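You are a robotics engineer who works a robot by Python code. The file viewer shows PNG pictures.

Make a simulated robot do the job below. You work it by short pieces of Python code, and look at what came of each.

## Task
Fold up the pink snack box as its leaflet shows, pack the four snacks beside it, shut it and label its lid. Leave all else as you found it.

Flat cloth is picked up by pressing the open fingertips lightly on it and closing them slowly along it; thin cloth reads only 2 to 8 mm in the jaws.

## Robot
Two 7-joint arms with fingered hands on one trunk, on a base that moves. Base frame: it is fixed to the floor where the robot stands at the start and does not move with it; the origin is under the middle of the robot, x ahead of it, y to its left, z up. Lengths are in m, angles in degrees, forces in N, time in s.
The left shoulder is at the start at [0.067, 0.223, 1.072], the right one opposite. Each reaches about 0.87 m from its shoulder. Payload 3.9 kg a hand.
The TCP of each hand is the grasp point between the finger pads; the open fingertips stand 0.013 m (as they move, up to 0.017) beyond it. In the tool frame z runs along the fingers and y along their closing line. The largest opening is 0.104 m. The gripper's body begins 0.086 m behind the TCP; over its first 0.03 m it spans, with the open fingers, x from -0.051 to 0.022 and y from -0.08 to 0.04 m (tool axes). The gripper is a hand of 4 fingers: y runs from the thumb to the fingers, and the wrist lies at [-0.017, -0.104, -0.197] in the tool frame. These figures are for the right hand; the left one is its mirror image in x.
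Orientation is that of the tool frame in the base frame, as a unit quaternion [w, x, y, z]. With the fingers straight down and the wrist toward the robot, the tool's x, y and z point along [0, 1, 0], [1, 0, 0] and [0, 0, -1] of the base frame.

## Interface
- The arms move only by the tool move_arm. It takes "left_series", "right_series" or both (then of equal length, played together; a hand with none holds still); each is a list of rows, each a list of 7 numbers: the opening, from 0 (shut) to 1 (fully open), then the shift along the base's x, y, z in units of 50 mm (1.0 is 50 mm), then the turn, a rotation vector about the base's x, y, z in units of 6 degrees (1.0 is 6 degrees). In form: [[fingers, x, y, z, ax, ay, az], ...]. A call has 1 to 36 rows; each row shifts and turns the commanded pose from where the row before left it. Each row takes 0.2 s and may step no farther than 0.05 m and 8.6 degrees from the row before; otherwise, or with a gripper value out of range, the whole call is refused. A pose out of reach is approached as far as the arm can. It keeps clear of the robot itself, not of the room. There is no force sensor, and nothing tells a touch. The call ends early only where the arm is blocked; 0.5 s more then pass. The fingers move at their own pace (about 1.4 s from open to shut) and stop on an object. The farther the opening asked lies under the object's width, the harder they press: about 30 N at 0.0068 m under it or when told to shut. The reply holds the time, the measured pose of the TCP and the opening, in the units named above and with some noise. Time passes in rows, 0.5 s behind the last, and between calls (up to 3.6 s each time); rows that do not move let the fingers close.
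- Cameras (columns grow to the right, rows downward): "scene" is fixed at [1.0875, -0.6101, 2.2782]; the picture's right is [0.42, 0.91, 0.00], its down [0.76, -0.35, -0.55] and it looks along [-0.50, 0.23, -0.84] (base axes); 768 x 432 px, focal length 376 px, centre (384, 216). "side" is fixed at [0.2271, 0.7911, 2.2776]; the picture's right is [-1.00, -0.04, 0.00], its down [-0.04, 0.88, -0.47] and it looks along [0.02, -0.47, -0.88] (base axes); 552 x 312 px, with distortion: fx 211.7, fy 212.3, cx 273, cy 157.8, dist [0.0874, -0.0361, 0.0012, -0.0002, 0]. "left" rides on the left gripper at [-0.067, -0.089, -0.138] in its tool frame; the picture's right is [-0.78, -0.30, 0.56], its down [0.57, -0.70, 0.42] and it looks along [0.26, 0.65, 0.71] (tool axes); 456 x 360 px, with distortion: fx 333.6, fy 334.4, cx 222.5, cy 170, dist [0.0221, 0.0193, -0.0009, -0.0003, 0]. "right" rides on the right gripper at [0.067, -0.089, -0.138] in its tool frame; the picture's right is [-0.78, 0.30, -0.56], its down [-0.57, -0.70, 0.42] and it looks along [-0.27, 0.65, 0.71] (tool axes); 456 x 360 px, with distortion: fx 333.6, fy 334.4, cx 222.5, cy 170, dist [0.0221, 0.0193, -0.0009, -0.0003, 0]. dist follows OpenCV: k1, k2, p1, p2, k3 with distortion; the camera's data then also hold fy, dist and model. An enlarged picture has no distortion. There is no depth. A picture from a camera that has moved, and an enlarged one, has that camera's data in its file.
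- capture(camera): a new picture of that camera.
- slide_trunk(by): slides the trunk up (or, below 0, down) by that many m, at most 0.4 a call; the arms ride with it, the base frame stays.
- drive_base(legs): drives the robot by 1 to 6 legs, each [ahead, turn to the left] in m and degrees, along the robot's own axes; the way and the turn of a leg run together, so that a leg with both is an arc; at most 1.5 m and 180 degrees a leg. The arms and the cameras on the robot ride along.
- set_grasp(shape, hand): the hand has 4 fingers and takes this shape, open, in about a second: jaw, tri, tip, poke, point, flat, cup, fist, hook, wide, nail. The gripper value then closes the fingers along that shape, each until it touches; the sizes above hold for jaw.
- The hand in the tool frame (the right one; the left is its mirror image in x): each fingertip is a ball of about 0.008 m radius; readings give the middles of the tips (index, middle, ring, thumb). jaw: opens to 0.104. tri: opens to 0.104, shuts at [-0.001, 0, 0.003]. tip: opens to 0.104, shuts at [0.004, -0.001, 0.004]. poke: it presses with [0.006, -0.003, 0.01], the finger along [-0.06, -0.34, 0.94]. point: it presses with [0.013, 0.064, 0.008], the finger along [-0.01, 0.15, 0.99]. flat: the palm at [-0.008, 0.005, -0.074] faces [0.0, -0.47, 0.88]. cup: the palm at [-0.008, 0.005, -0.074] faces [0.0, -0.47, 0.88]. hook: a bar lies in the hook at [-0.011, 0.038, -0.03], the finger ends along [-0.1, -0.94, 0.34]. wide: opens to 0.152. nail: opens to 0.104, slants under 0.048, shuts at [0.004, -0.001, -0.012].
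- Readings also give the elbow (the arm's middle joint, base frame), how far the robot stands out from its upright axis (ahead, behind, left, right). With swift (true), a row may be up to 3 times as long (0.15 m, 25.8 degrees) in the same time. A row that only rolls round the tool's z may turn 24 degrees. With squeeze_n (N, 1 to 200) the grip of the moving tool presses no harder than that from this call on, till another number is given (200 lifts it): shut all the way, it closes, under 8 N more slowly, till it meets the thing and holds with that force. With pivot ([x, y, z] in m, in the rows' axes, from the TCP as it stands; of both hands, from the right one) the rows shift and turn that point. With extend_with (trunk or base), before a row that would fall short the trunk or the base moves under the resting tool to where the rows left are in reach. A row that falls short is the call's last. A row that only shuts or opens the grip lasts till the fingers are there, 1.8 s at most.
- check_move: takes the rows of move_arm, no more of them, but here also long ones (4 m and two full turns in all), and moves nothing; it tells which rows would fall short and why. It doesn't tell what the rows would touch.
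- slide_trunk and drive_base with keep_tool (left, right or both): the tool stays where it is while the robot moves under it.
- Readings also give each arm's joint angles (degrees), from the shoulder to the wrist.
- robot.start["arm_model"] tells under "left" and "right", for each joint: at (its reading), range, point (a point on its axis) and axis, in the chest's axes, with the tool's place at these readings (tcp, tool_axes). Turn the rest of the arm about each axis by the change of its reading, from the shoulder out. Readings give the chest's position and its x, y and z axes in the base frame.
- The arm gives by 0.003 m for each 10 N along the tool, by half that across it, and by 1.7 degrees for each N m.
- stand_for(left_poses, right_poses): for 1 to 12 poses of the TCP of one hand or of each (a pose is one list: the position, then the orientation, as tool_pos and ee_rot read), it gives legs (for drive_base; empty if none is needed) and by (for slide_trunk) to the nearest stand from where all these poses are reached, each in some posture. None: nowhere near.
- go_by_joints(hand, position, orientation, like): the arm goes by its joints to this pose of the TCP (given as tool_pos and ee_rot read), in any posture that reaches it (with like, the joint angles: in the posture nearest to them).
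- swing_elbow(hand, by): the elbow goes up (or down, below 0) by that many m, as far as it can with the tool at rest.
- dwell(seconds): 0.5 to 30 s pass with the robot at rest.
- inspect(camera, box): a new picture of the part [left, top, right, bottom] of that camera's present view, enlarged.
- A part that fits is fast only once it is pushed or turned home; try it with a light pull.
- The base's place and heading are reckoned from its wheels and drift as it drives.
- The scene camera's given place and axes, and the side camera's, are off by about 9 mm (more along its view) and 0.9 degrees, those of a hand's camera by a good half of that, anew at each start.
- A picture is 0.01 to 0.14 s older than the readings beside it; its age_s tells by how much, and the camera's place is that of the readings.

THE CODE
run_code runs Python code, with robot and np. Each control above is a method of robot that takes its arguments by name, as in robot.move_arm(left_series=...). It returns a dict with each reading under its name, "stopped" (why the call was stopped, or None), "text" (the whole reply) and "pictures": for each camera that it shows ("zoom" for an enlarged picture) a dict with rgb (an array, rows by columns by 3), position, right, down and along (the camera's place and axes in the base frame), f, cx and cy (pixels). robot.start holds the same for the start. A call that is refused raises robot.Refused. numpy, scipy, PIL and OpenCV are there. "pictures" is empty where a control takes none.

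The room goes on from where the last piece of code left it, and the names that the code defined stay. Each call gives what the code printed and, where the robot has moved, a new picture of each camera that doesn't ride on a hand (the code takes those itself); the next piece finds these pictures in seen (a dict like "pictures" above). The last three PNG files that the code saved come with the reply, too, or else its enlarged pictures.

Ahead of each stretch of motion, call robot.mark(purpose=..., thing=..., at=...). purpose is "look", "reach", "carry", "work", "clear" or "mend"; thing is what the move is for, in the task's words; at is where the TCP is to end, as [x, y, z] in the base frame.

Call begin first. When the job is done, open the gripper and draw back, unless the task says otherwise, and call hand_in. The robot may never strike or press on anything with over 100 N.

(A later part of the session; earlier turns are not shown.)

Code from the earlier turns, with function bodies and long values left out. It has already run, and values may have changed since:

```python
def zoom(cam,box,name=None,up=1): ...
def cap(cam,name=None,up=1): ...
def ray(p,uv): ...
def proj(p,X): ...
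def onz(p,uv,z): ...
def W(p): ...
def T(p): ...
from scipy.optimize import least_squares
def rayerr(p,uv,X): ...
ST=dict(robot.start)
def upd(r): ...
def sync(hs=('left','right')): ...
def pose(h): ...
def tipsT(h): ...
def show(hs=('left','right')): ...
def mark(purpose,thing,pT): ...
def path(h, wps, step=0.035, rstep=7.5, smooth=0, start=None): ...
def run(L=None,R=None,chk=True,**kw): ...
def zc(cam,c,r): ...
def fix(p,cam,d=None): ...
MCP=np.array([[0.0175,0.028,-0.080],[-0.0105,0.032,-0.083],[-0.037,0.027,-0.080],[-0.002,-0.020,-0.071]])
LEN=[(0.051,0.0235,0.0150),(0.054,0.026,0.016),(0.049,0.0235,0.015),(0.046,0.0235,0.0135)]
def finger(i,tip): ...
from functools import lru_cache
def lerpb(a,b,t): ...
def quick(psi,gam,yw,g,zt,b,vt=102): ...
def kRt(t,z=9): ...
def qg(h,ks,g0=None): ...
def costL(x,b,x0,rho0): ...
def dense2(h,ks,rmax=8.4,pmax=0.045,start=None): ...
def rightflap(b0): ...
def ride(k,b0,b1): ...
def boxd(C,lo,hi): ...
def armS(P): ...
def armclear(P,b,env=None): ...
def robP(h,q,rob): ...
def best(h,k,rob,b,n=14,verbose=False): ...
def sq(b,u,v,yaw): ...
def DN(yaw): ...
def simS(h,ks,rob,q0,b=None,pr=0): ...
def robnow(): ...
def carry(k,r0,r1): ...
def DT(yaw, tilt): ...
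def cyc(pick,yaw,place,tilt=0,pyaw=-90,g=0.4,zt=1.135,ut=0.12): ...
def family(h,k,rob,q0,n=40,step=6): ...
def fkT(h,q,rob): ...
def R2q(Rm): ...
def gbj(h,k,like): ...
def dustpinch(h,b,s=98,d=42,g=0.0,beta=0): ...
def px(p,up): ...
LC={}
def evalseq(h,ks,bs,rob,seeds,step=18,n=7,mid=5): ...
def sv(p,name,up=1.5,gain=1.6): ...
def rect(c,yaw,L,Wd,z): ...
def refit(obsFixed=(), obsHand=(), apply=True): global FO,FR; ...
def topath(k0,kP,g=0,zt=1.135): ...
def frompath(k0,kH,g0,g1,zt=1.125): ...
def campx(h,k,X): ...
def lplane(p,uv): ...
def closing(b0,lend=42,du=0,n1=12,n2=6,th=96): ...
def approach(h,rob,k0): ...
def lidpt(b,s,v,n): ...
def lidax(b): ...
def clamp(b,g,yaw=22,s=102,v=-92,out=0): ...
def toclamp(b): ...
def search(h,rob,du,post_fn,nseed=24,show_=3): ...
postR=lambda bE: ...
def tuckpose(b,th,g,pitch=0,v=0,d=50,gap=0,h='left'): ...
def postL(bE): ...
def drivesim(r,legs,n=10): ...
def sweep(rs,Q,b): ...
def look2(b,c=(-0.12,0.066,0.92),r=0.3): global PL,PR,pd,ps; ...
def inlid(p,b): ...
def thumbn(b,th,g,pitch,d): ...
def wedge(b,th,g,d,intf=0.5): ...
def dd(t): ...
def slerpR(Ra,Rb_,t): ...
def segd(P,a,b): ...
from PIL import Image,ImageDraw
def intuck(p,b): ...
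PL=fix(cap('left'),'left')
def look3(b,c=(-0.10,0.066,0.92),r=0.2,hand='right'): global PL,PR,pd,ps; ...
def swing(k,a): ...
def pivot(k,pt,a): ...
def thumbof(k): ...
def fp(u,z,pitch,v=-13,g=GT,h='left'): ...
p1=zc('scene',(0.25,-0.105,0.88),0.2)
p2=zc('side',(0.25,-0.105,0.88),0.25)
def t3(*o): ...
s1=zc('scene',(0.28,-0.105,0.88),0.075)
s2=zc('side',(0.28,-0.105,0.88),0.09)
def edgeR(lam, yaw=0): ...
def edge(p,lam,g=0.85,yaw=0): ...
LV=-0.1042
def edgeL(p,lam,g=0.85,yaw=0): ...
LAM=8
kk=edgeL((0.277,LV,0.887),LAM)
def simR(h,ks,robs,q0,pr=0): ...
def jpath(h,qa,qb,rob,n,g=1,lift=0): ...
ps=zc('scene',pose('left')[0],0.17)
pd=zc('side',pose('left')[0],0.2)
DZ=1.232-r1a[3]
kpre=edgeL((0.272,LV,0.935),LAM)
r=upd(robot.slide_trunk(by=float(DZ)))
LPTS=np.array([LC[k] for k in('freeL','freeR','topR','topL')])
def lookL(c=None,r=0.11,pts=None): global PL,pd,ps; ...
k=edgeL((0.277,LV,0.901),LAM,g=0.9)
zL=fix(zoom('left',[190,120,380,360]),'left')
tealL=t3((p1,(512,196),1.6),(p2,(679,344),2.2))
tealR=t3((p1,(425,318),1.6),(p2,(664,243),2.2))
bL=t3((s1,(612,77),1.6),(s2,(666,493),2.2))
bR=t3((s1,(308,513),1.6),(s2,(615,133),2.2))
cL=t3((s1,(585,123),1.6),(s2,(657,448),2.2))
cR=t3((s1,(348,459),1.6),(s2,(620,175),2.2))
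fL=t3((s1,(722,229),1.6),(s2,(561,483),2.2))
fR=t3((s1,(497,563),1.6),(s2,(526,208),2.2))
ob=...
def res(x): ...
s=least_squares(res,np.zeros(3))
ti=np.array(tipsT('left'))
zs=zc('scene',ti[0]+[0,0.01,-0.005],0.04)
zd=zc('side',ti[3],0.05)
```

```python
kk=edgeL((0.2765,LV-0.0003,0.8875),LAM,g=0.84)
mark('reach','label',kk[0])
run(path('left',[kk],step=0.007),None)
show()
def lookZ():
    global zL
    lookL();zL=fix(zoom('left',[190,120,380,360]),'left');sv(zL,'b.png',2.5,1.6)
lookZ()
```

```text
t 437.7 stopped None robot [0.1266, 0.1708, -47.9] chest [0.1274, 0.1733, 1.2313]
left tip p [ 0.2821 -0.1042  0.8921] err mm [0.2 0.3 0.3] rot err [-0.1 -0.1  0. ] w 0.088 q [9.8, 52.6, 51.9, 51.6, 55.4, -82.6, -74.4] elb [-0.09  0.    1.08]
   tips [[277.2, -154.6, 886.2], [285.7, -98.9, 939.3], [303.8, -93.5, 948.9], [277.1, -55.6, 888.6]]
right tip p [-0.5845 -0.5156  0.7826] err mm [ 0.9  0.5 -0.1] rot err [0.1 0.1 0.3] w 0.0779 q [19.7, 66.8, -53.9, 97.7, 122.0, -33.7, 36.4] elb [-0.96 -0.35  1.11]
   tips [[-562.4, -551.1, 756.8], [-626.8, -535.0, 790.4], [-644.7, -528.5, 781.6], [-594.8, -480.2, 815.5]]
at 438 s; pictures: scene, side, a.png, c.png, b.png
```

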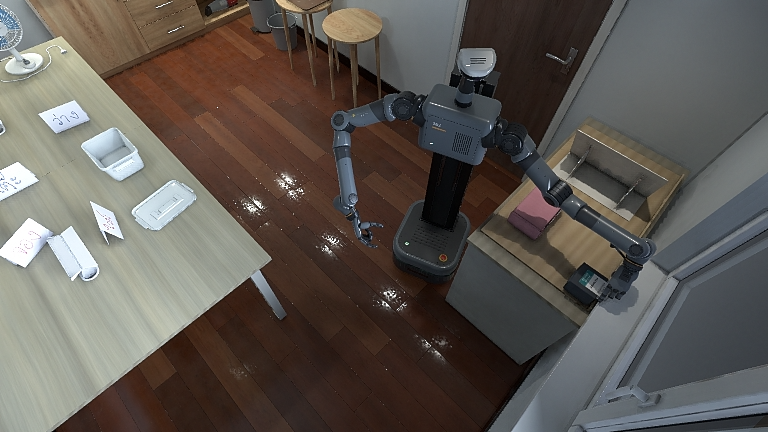

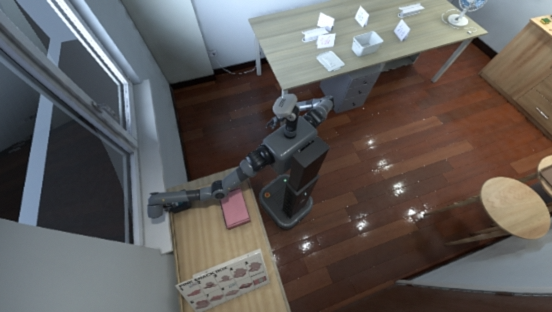

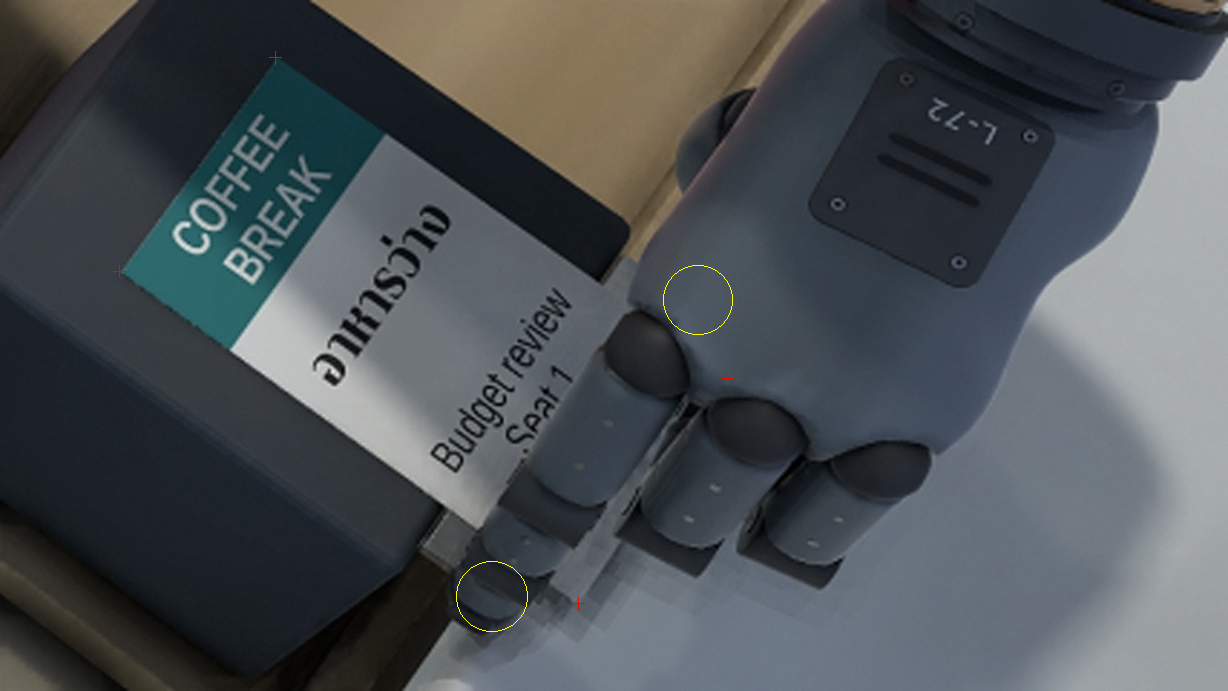

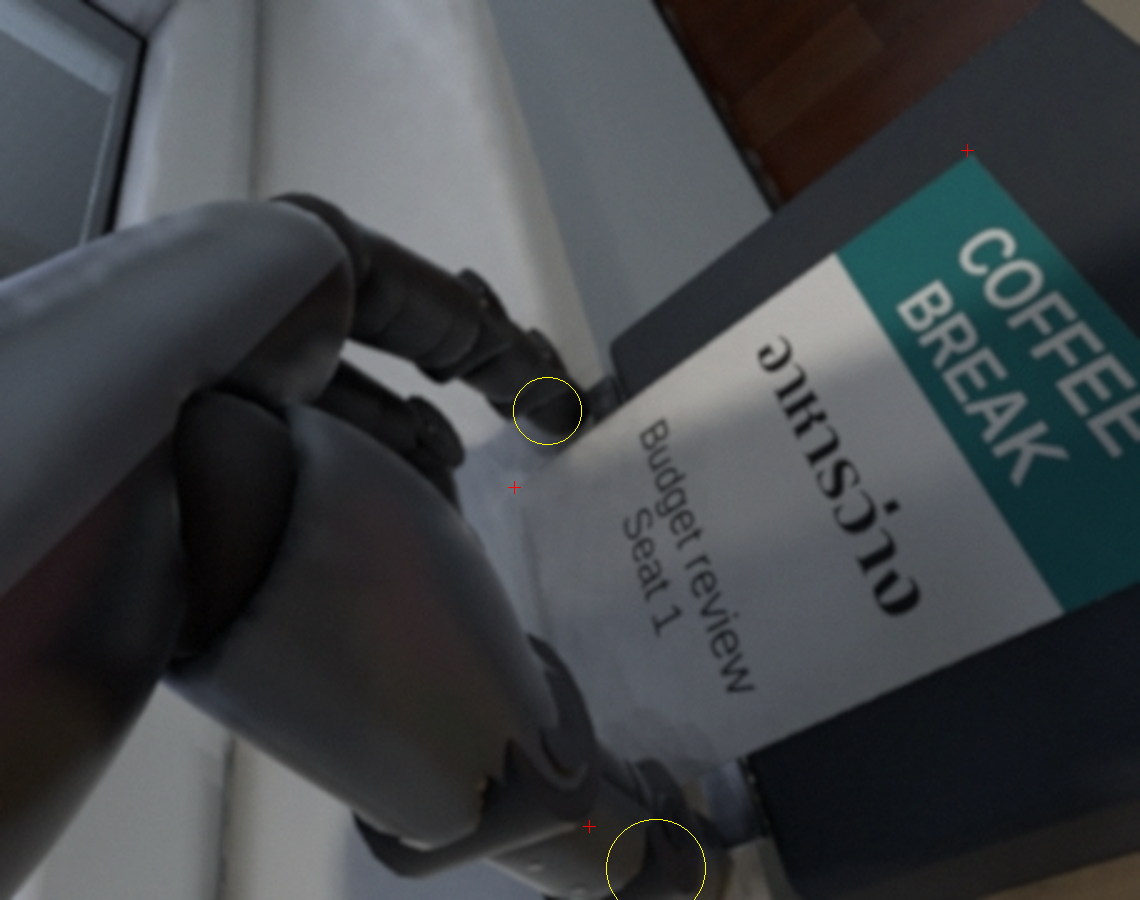

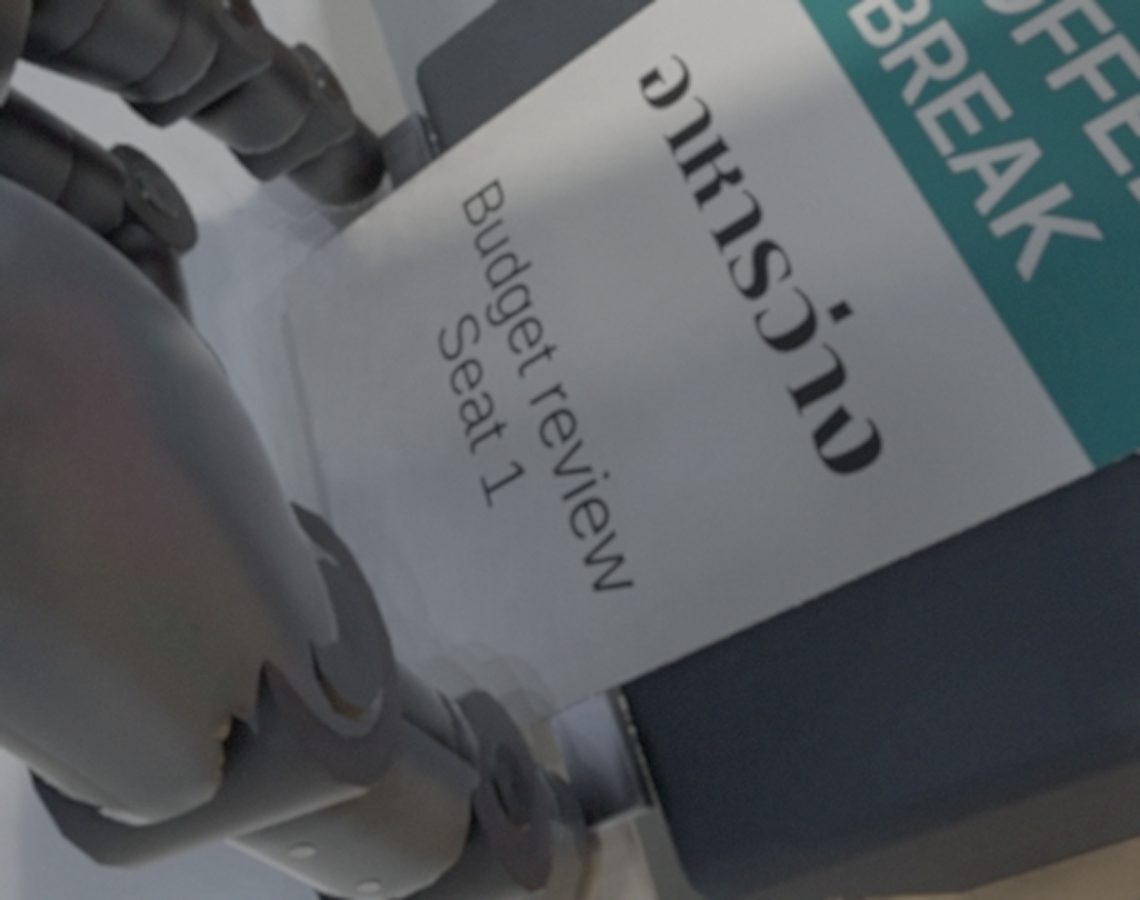

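```python
print(ST['left_fingertips'],ST['left_width'])
print(np.round(kk[0]+np.array(ST['left_fingertips'])@kk[1].T,4))
print('sill front',T(onz(zs,px((400,480),1.6),0.85)),T(onz(zd,px((705,480),2.2),0.85)), T(onz(zd,px((660,480),2.2),0.878)))
ti=np.array(tipsT('left'))
zd=zc('side',ti[3],0.05);sv(zd,'a.png',2.2,1.8);print((proj(zd,W(ti[[3]]))+0.5)*2.2-0.5)
z2=fix(zoom('left',[220,285,315,360]),'left');sv(z2,'b.png',2,2.2);print((proj(z2,W(ti[[3]]))+0.5)*2-0.5,0.008/((W(ti[3])-z2['position'])@z2['along'])*z2['f']*2)
z3=fix(zoom('left',[185,130,261,190]),'left');sv(z3,'c.png',2,2.2);print((proj(z3,W(ti[[0]]))+0.5)*2-0.5,0.008/((W(ti[0])-z3['position'])@z3['along'])*z3['f']*2)
```

```text
[[-0.0113, 0.0494, 0.0053], [0.0107, -0.004, -0.0462], [0.0305, -0.0072, -0.0532], [0.0001, -0.049, 0.0026]] 0.088
[[ 0.277  -0.1549  0.8859]
 [ 0.2855 -0.0994  0.939 ]
 [ 0.3037 -0.0939  0.9486]
 [ 0.2769 -0.0559  0.8885]]
sill front [[ 0.2807 -0.1512  0.85  ]] [[ 0.2801 -0.0361  0.85  ]] [[ 0.2776 -0.0285  0.878 ]]
[[603.9374 328.6923]]
[[403.431  592.9904]] 189.27650195652168
[[404.1916 410.4091]] 161.48039068616103
at 438 s; pictures: a.png, b.png, c.png
```

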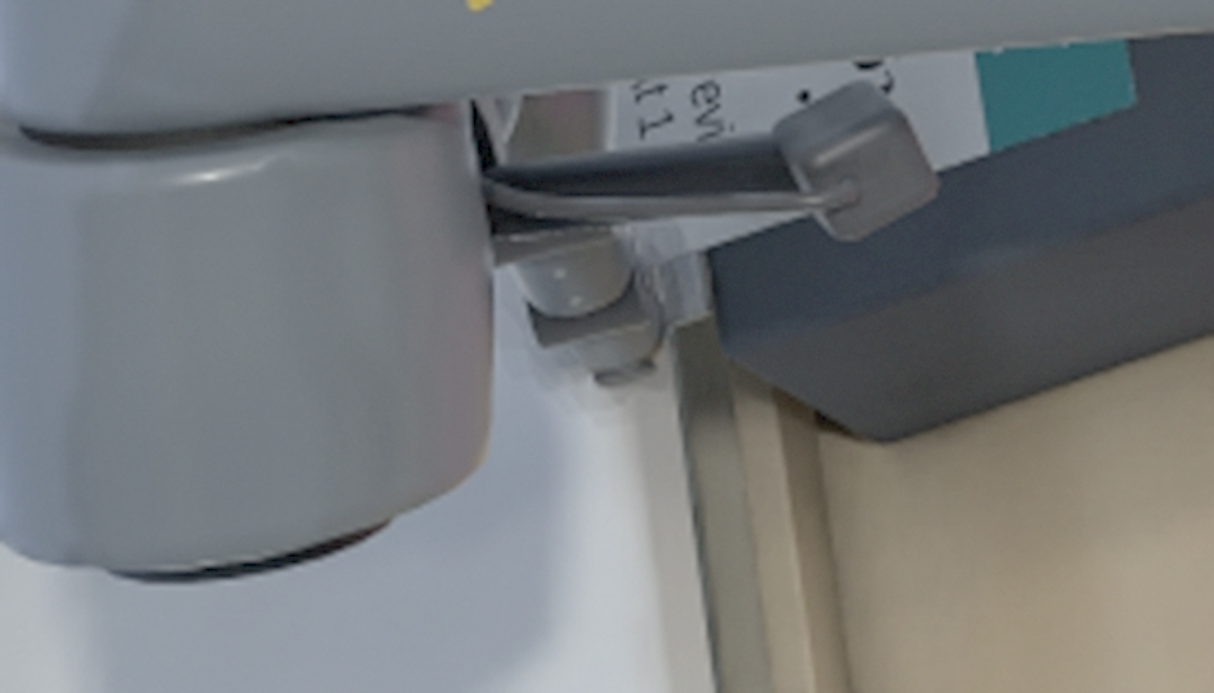

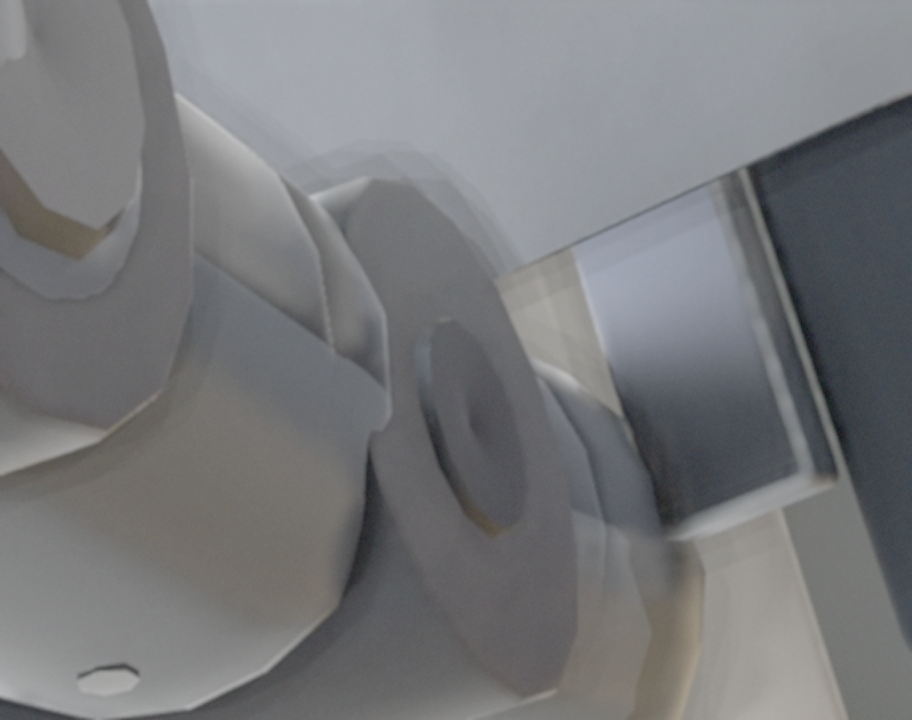

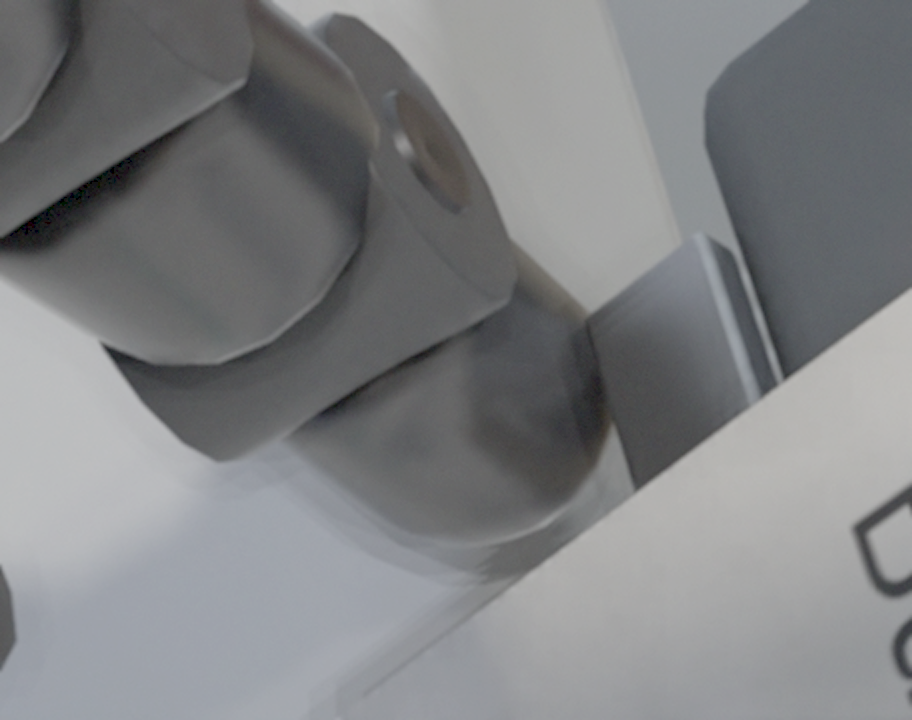

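```python
k=edgeL((0.2772,LV-0.0003,0.8873),LAM,g=0.66)
mark('work','label',k[0])
run([k]*5,None,squeeze_n=7)
show();print(ST['left_fingertips'])
lookZ()
z3=fix(zoom('left',[185,130,261,190]),'left');sv(z3,'c.png',2,2.2)
```

```text
t 439.2 stopped None robot [0.1266, 0.1708, -47.9] chest [0.1268, 0.174, 1.2323]
left tip p [ 0.283  -0.1035  0.8926] err mm [0.4 1.  1. ] rot err [-0.3 -0.2 -0. ] w 0.0774 q [9.9, 52.8, 52.1, 51.3, 55.6, -82.6, -74.6] elb [-0.09  0.    1.08]
   tips [[277.4, -147.4, 887.2], [286.4, -100.1, 950.9], [302.3, -93.6, 959.7], [278.1, -59.6, 888.6]]
right tip p [-0.5845 -0.5155  0.7827] err mm [0.9 0.6 0. ] rot err [-0.  -0.2  0. ] w 0.0779 q [19.7, 66.8, -53.9, 97.7, 122.0, -33.7, 36.4] elb [-0.96 -0.35  1.11]
   tips [[-562.5, -551.2, 757.1], [-627.0, -534.7, 790.4], [-644.8, -528.2, 781.5], [-594.8, -479.9, 815.4]]
[[-0.0112, 0.0428, 0.0048], [0.0119, -0.0018, -0.0572], [0.0295, -0.0063, -0.0637], [-0.0004, -0.0443, 0.003]]
at 439 s; pictures: scene, side, a.png, b.png, c.png
```

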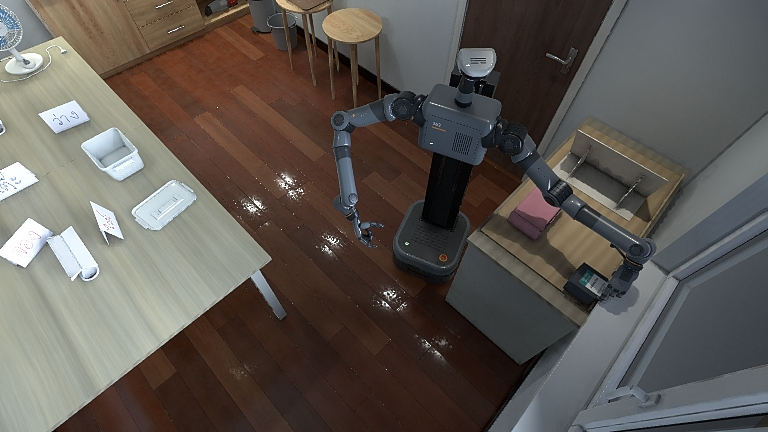

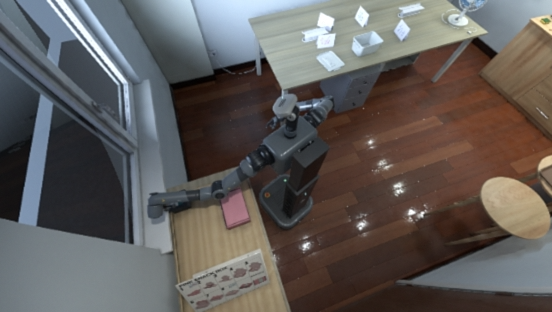

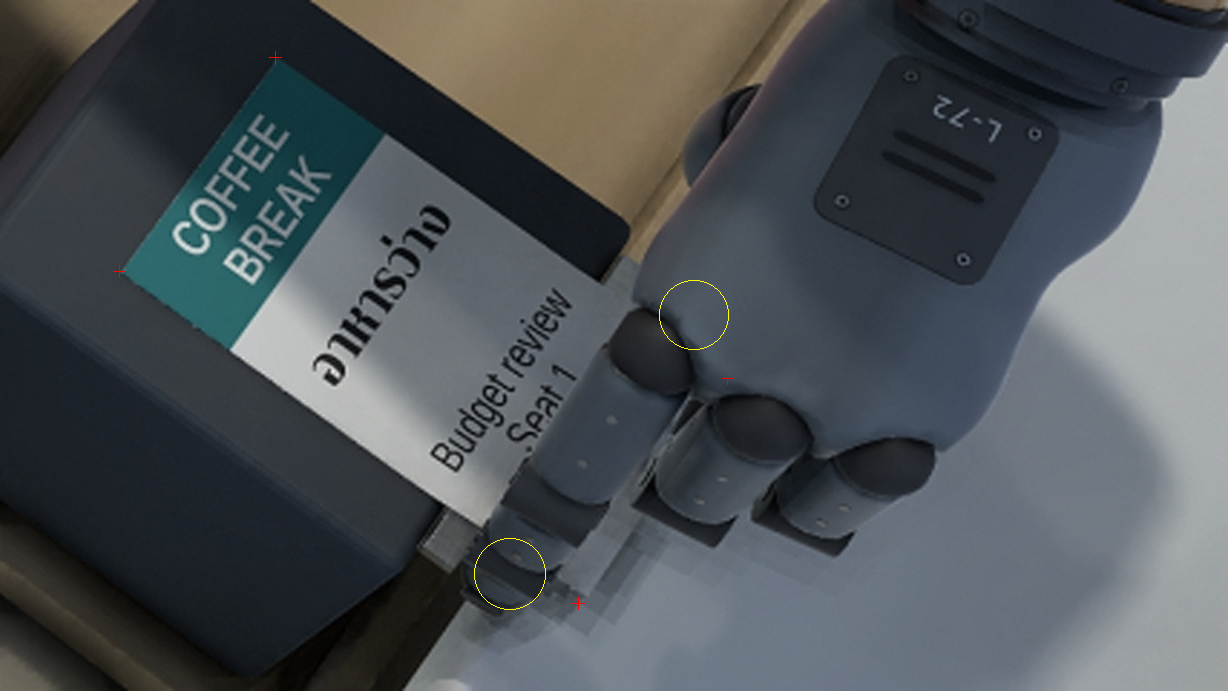

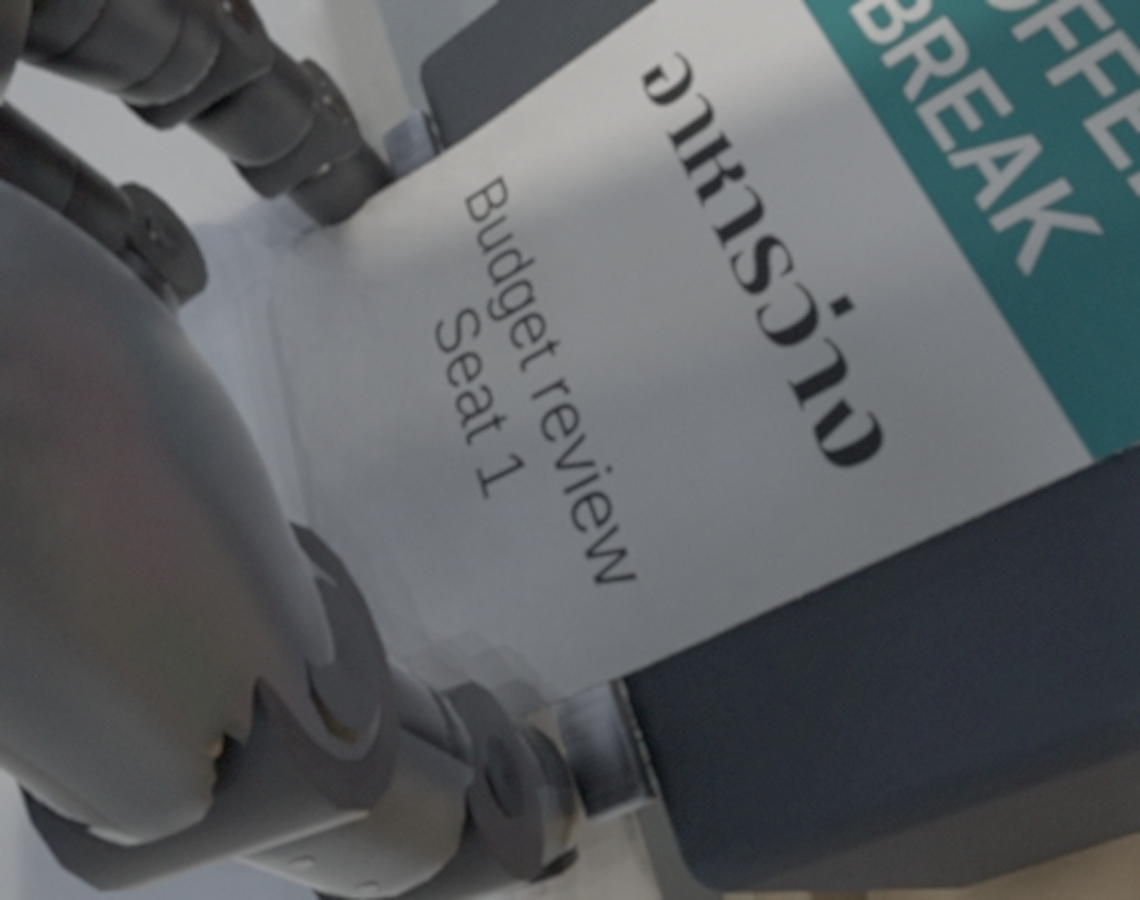

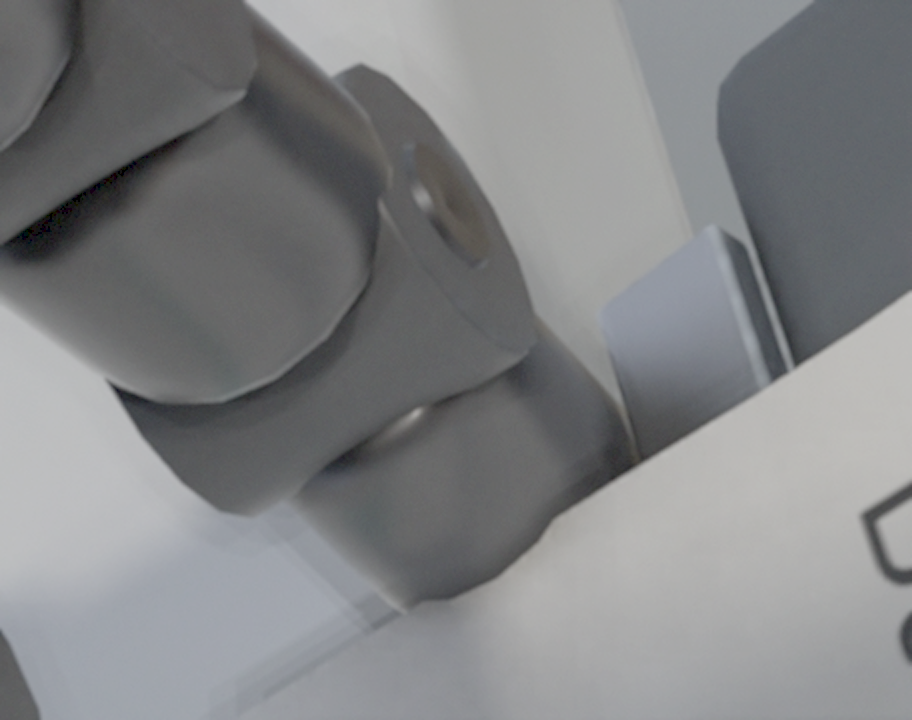

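```python
k=edgeL((0.2762,LV-0.0003,0.8975),LAM,g=0.66)
mark('work','label',k[0])
run(path('left',[k],step=0.004),None)
show();print(ST['left_fingertips'])
lookZ()
z3=fix(zoom('left',[185,130,261,190]),'left');sv(z3,'c.png',2,2.2)
```

```text
t 440.8 stopped None robot [0.1266, 0.1708, -48.0] chest [0.1277, 0.175, 1.2323]
left tip p [ 0.2814 -0.105   0.9006] err mm [-0.1 -0.4 -1.2] rot err [-0.1 -0.1  0. ] w 0.0705 q [9.5, 52.8, 52.4, 53.2, 55.5, -83.7, -73.4] elb [-0.09  0.01  1.08]
   tips [[275.7, -146.0, 896.4], [285.3, -99.6, 947.5], [302.6, -94.4, 958.5], [276.5, -61.0, 896.8]]
right tip p [-0.5841 -0.5158  0.7826] err mm [ 1.3  0.3 -0.1] rot err [0.  0.1 0.1] w 0.0779 q [19.7, 66.8, -53.9, 97.8, 122.0, -33.7, 36.4] elb [-0.96 -0.35  1.11]
   tips [[-562.1, -551.4, 756.9], [-626.5, -535.0, 790.5], [-644.4, -528.5, 781.6], [-594.2, -480.3, 815.4]]
[[-0.0109, 0.0401, 0.0035], [0.0109, -0.004, -0.0459], [0.0301, -0.007, -0.0544], [-0.0004, -0.0443, 0.0029]]
at 441 s; pictures: scene, side, a.png, b.png, c.png
```

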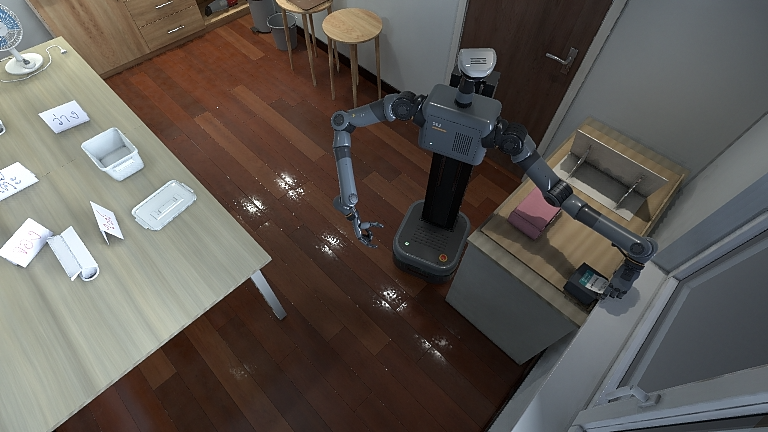

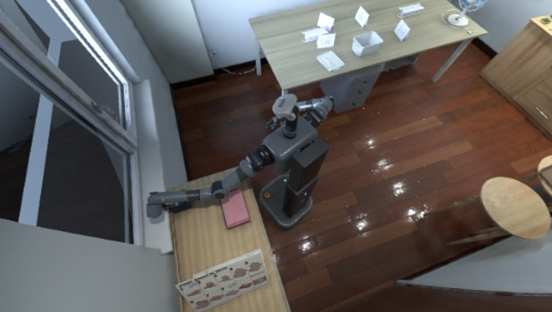

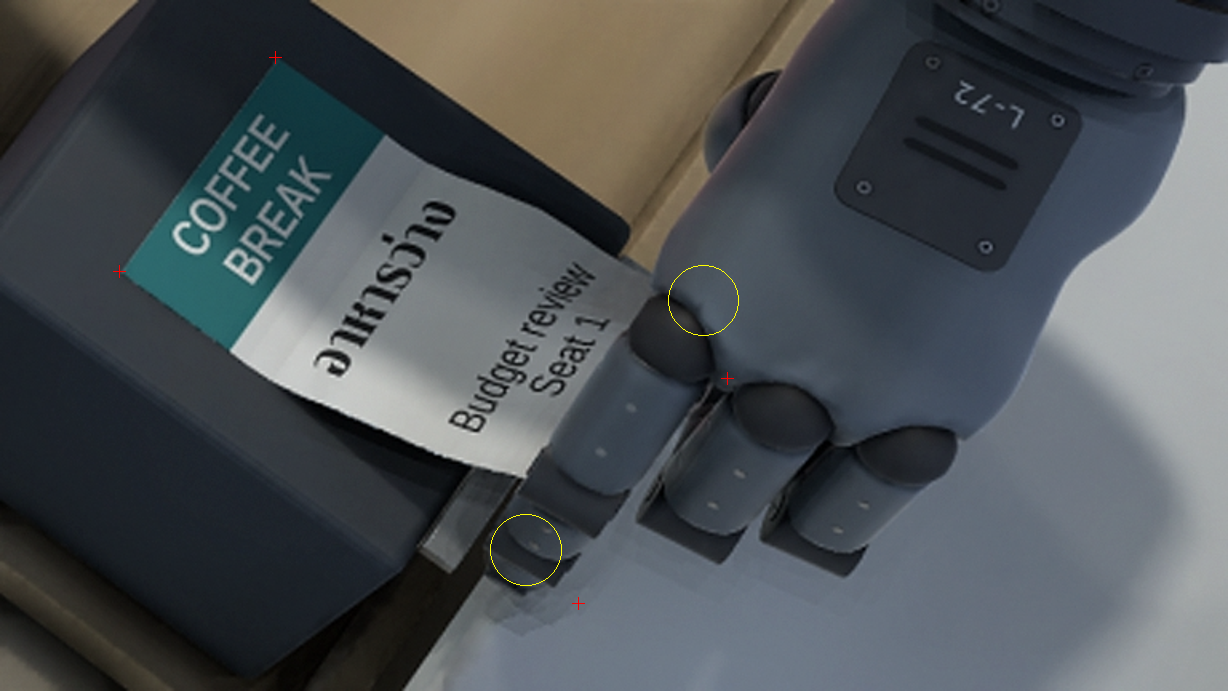

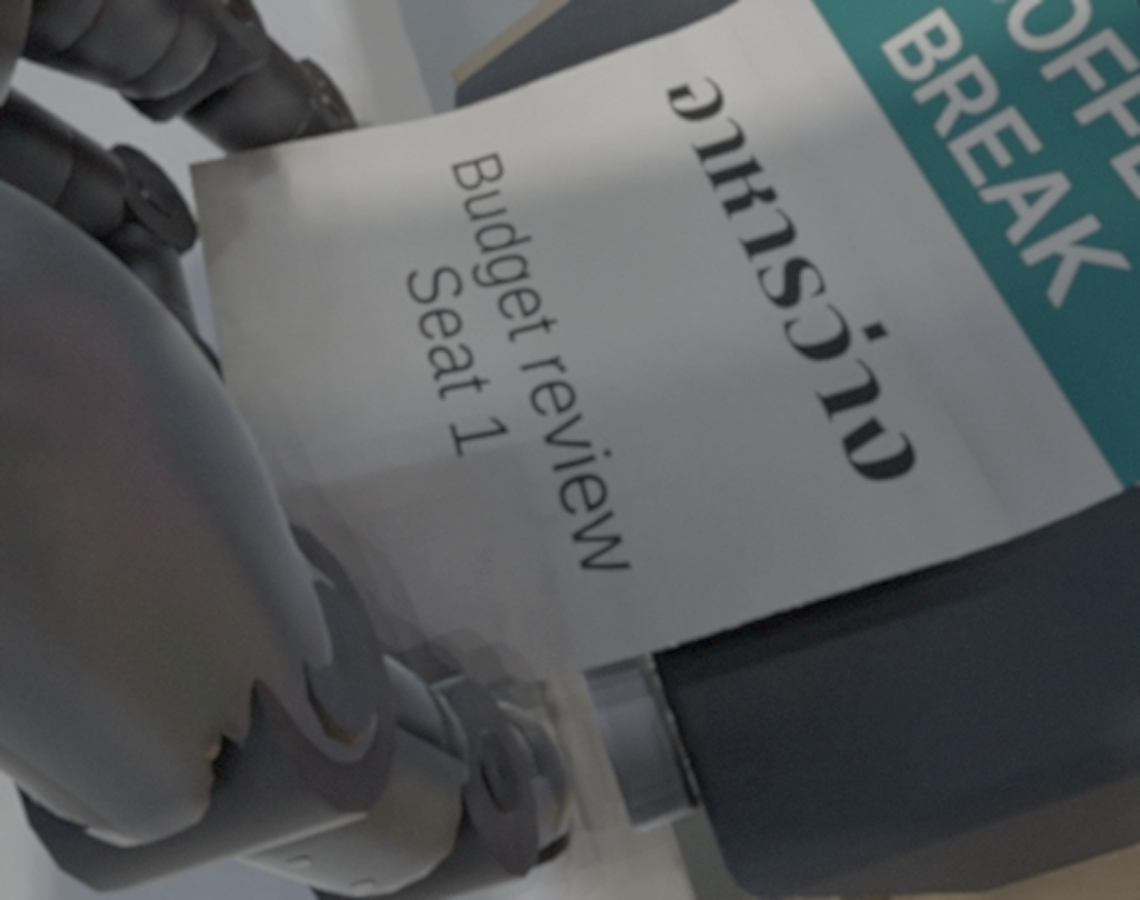

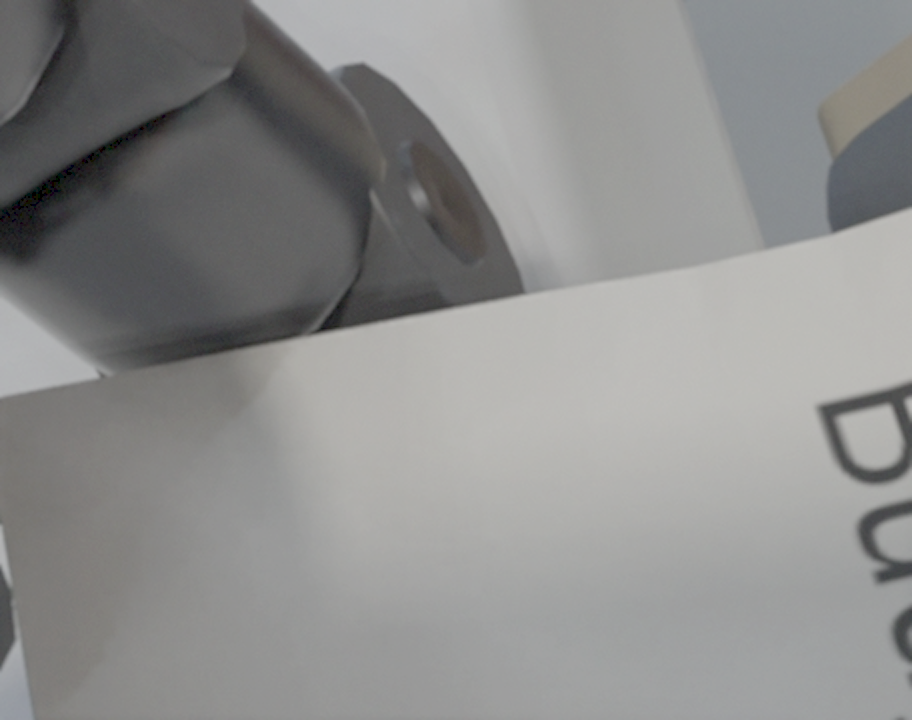

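```python
zs=zc('scene',(0.255,-0.105,0.9),0.06);sv(zs,'a.png',1.6,1.7)
zd=zc('side',(0.262,-0.085,0.9),0.06);sv(zd,'b.png',2.2,1.8)
z2=fix(zoom('left',[200,265,320,360]),'left');sv(z2,'c.png',2,2.2)
```

```text
at 441 s; pictures: a.png, b.png, c.png
```

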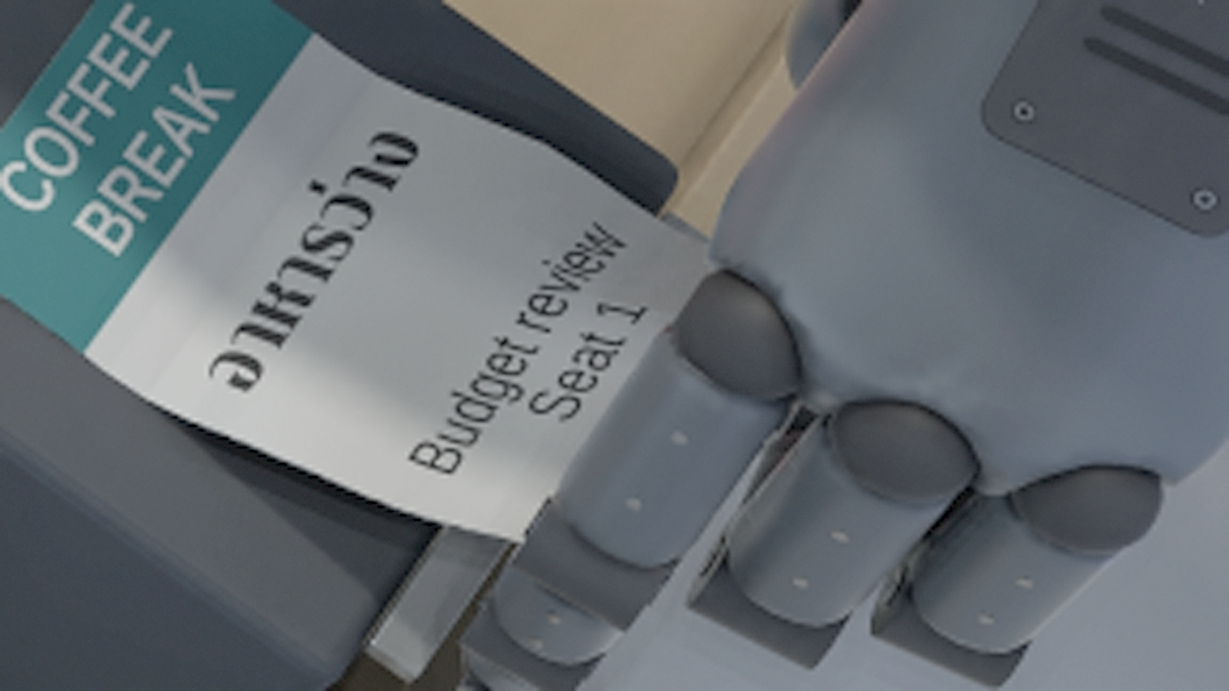

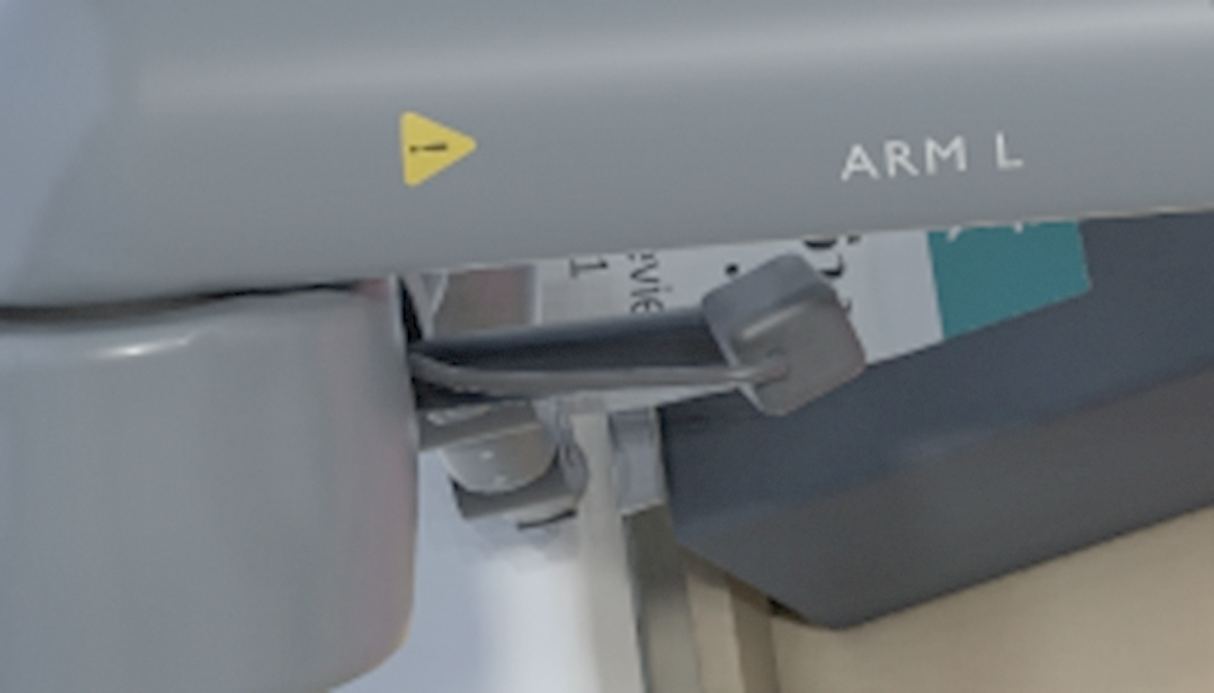

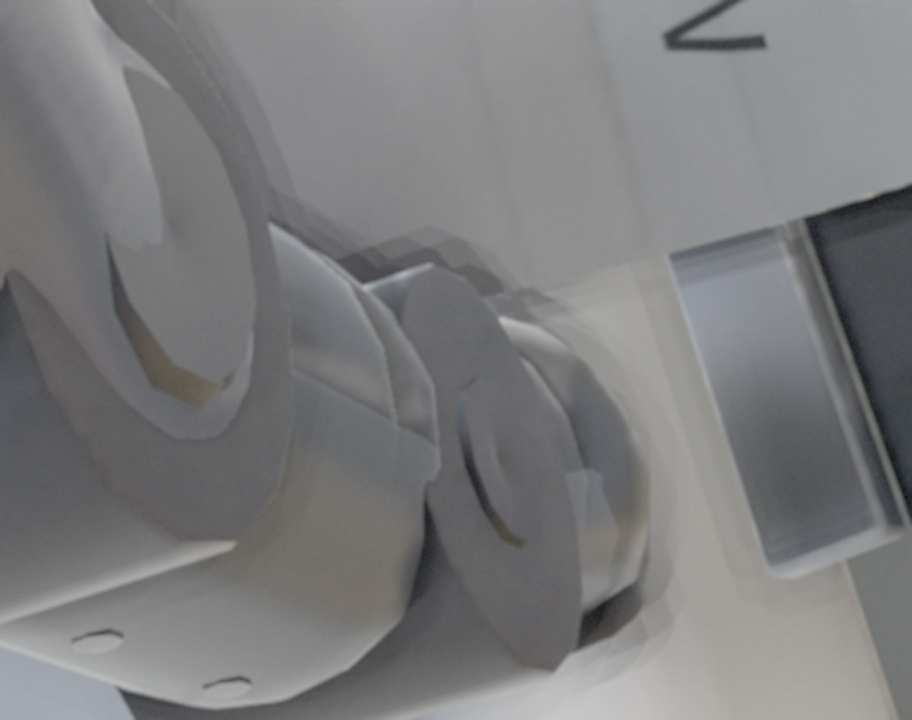

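```python
def t3c(*o):
    oo=[]
    for p,uv,up in o:
        if np.linalg.norm(T(p['position'])-pose('left')[0])<0.3: p=dict(p,position=W(T(p['position'])+HOFF))
        oo.append((p,uv,up))
    return t3(*oo)
HOFF=np.array([0.0001,0.0015,0.001])
print('B top',t3c((zs,(411,461),1.6),(zL,(496,155),2.5)))
print('B bot',t3c((zs,(446,476),1.6),(zL,(453,163),2.5)))
print('1 foot',t3c((zs,(643,308),1.6),(zL,(457,456),2.5)),t3((zs,(643,308),1.6),(zd,(571,278),2.2)))
print('w top',t3c((zs,(603,224),1.6),(zL,(629,567),2.5)))
print('thai R',t3c((zs,(243,393),1.6),(zL,(669,88),2.5)),'thai L',t3c((zs,(408,135),1.6),(zL,(880,480),2.5)))
o=T(zL['position'])+HOFF
def rayT(p,uv,up): return (T(p['position']+ray(p,px(uv,up))[0])-T(p['position']))
d=rayT(zL,(190,166),2.5)
for z in(0.905,0.91,0.915,0.92,0.925): print(z,np.round(o+d*(z-o[2])/d[2],4))
print(np.round(np.array(tipsT('left')),4))
```

```text
B top (array([ 0.2486, -0.1326,  0.9001]), [0.0, 0.0])
B bot (array([ 0.2533, -0.1332,  0.9033]), [0.0002, 0.0002])
1 foot (array([ 0.2612, -0.0911,  0.9102]), [0.0005, 0.0005]) (array([ 0.2609, -0.0914,  0.9103]), [0.0002, 0.0002])
w top (array([ 0.2513, -0.0747,  0.8995]), [0.0002, 0.0002])
thai R (array([ 0.2263, -0.1332,  0.8898]), [0.0, 0.0]) thai L (array([ 0.2245, -0.0748,  0.8899]), [0.0005, 0.0005])
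0.905 [ 0.2992 -0.1649  0.905 ]
0.91 [ 0.2947 -0.1593  0.91  ]
0.915 [ 0.2903 -0.1536  0.915 ]
0.92 [ 0.2858 -0.148   0.92  ]
0.925 [ 0.2813 -0.1423  0.925 ]
[[ 0.2757 -0.146   0.8964]
 [ 0.2853 -0.0996  0.9475]
 [ 0.3026 -0.0944  0.9585]
 [ 0.2765 -0.061   0.8968]]
at 441 s; pictures: none, as the robot has not moved
```

```python
print(MCP,LEN)
def tipsTip(g):
    # left hand, tip shape, from the readings so far
    yi=np.interp(g,[0,0.66,0.84,1],[0.008,0.0410,0.0494,0.0587]);xi=np.interp(g,[0,0.4,0.66,1],[0.007,0.0098,0.0109,0.0118]);zi=np.interp(g,[0,0.66,0.84,1],[0.004,0.0037,0.0045,0.0032])
    yt=np.interp(g,[0,0.66,1],[-0.009,-0.0435,-0.0589]);zt=np.interp(g,[0,0.66,1],[0.003,0.003,0.001])
    return np.array([[xi,yi,zi],[-0.0109,-0.004,-0.046],[-0.030,-0.007,-0.054],[0.0004,yt,zt]])
@lru_cache(None)
def tmodel(g):
    t=tipsTip(g);S=[];N=[]
    for i,nm in enumerate(('idx','mid','ring','thumb')):
        rad=(0.0105,0.0098,0.0088,0.008) if i<3 else (0.013,0.011,0.0097,0.0087)
        if i in(1,2):
            x=t[i][0];J=np.array([MCP[i],[x,0.033,t[i][2]+0.014],[x,0.009,t[i][2]+0.016],t[i]])
        else: J=finger(i,t[i])
        for k in range(3):
            for s in np.arange(0,1,0.125): S.append(np.r_[J[k]+(J[k+1]-J[k])*s,rad[k]+(rad[k+1]-rad[k])*s]);N.append(nm+str(k))
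        S.append(np.r_[t[i],rad[3]]);N.append(nm+'tip')
    S=np.array(S);S[:,0]*=-1;return S,np.array(N)
def prof(f,n=58):
    # label profile (u,z), f=1: as now
    s=np.linspace(0,0.114,n);th=np.radians(f*np.interp(s,[0,0.033,0.048,0.07,0.082,0.114],[0,0,19,31,38,38]))
    ds=s[1];tm=(th[1:]+th[:-1])/2
    return np.c_[0.1778+np.r_[0,np.cumsum(np.cos(tm))*ds],0.8858+np.r_[0,np.cumsum(np.sin(tm))*ds]]
print(np.round(prof(1)[[24,36,39,44,-1]],4))
def labd(C,r,f):
    P=prof(f,229);d2=np.linalg.norm(C[:,None,[0,2]]-P[None],axis=-1);j=d2.argmin(1);dv=np.maximum(np.abs(C[:,1]-LV)-0.038,0)
    d=np.hypot(d2.min(1),dv);Q=np.c_[P[j,0],np.clip(C[:,1],LV-0.038,LV+0.038),P[j,1]];return d-r,Q
def hw(k):
    S,N=tmodel(round(float(k[2]),2));return k[0]+HOFF*0+S[:,:3]@k[1].T,S[:,3],N
kc=(*pose('left'),0.66);C,r,N=hw(kc);d,Q=labd(C,r,1)
for nm in('idx','thumb','mid','ring'):
    m=np.char.startswith(N,nm);i=np.where(m)[0][d[m].argmin()];print(N[i],round(d[i]*1000,1),np.round(C[i],4),np.round(Q[i],4))
print(np.round(finger(0,tipsTip(0.66)[0])*1000),np.round(finger(3,tipsTip(0.66)[3])*1000),np.round(finger(0,tipsTip(0.3)[0])*1000))
im=Image.fromarray(np.clip(PL['rgb']*1.4,0,255).astype(np.uint8)).resize((1140,900),Image.BICUBIC);dr=ImageDraw.Draw(im)
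for c,rr,n in list(zip(C,r,N))[::4]:
    if n.startswith(('idx','thumb2','thumbtip','mid')):
        x=(proj(PL,W(c[None]))[0]+0.5)*2.5-0.5;R_=rr/((W(c)-PL['position'])@PL['along'])*PL['f']*2.5;dr.ellipse([x[0]-R_,x[1]-R_,x[0]+R_,x[1]+R_],outline=(255,255,0))
for v in(LV-0.038,LV+0.038):
    P=prof(1);X=(proj(PL,W(np.c_[P[:,0],np.full(len(P),v),P[:,1]]-HOFF))+0.5)*2.5-0.5;dr.line([tuple(x) for x in X],fill=(255,0,0))
im.save('a.png')
```

```text
[[ 0.0175  0.028  -0.08  ]
 [-0.0105  0.032  -0.083 ]
 [-0.037   0.027  -0.08  ]
 [-0.002  -0.029  -0.08  ]] [(0.051, 0.0235, 0.015), (0.054, 0.026, 0.016), (0.049, 0.0235, 0.015), (0.051, 0.024, 0.014)]
[[0.2255 0.8883]
 [0.2471 0.8986]
 [0.2521 0.902 ]
 [0.26   0.908 ]
 [0.2805 0.9241]]
idx1 2.2 [ 0.2722 -0.1533  0.9155] [ 0.2711 -0.1422  0.9167]
thumb1 0.4 [ 0.2735 -0.0556  0.9183] [ 0.2734 -0.0662  0.9185]
mid2 2.8 [ 0.289  -0.1126  0.932 ] [ 0.2805 -0.1126  0.924 ]
ring2 23.2 [ 0.3066 -0.1104  0.9426] [ 0.2805 -0.1104  0.924 ]
[[ 18.  28. -80.]
 [ 14.  48. -33.]
 [ 12.  47. -10.]
 [ 11.  41.   4.]] [[ -2. -29. -80.]
 [ -1. -51. -34.]
 [  0. -49. -10.]
 [  0. -44.   3.]] [[ 18.  28. -80.]
 [ 13.  39. -30.]
 [ 10.  32.  -8.]
 [  9.  23.   4.]]
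at 441 s; pictures: a.png
```

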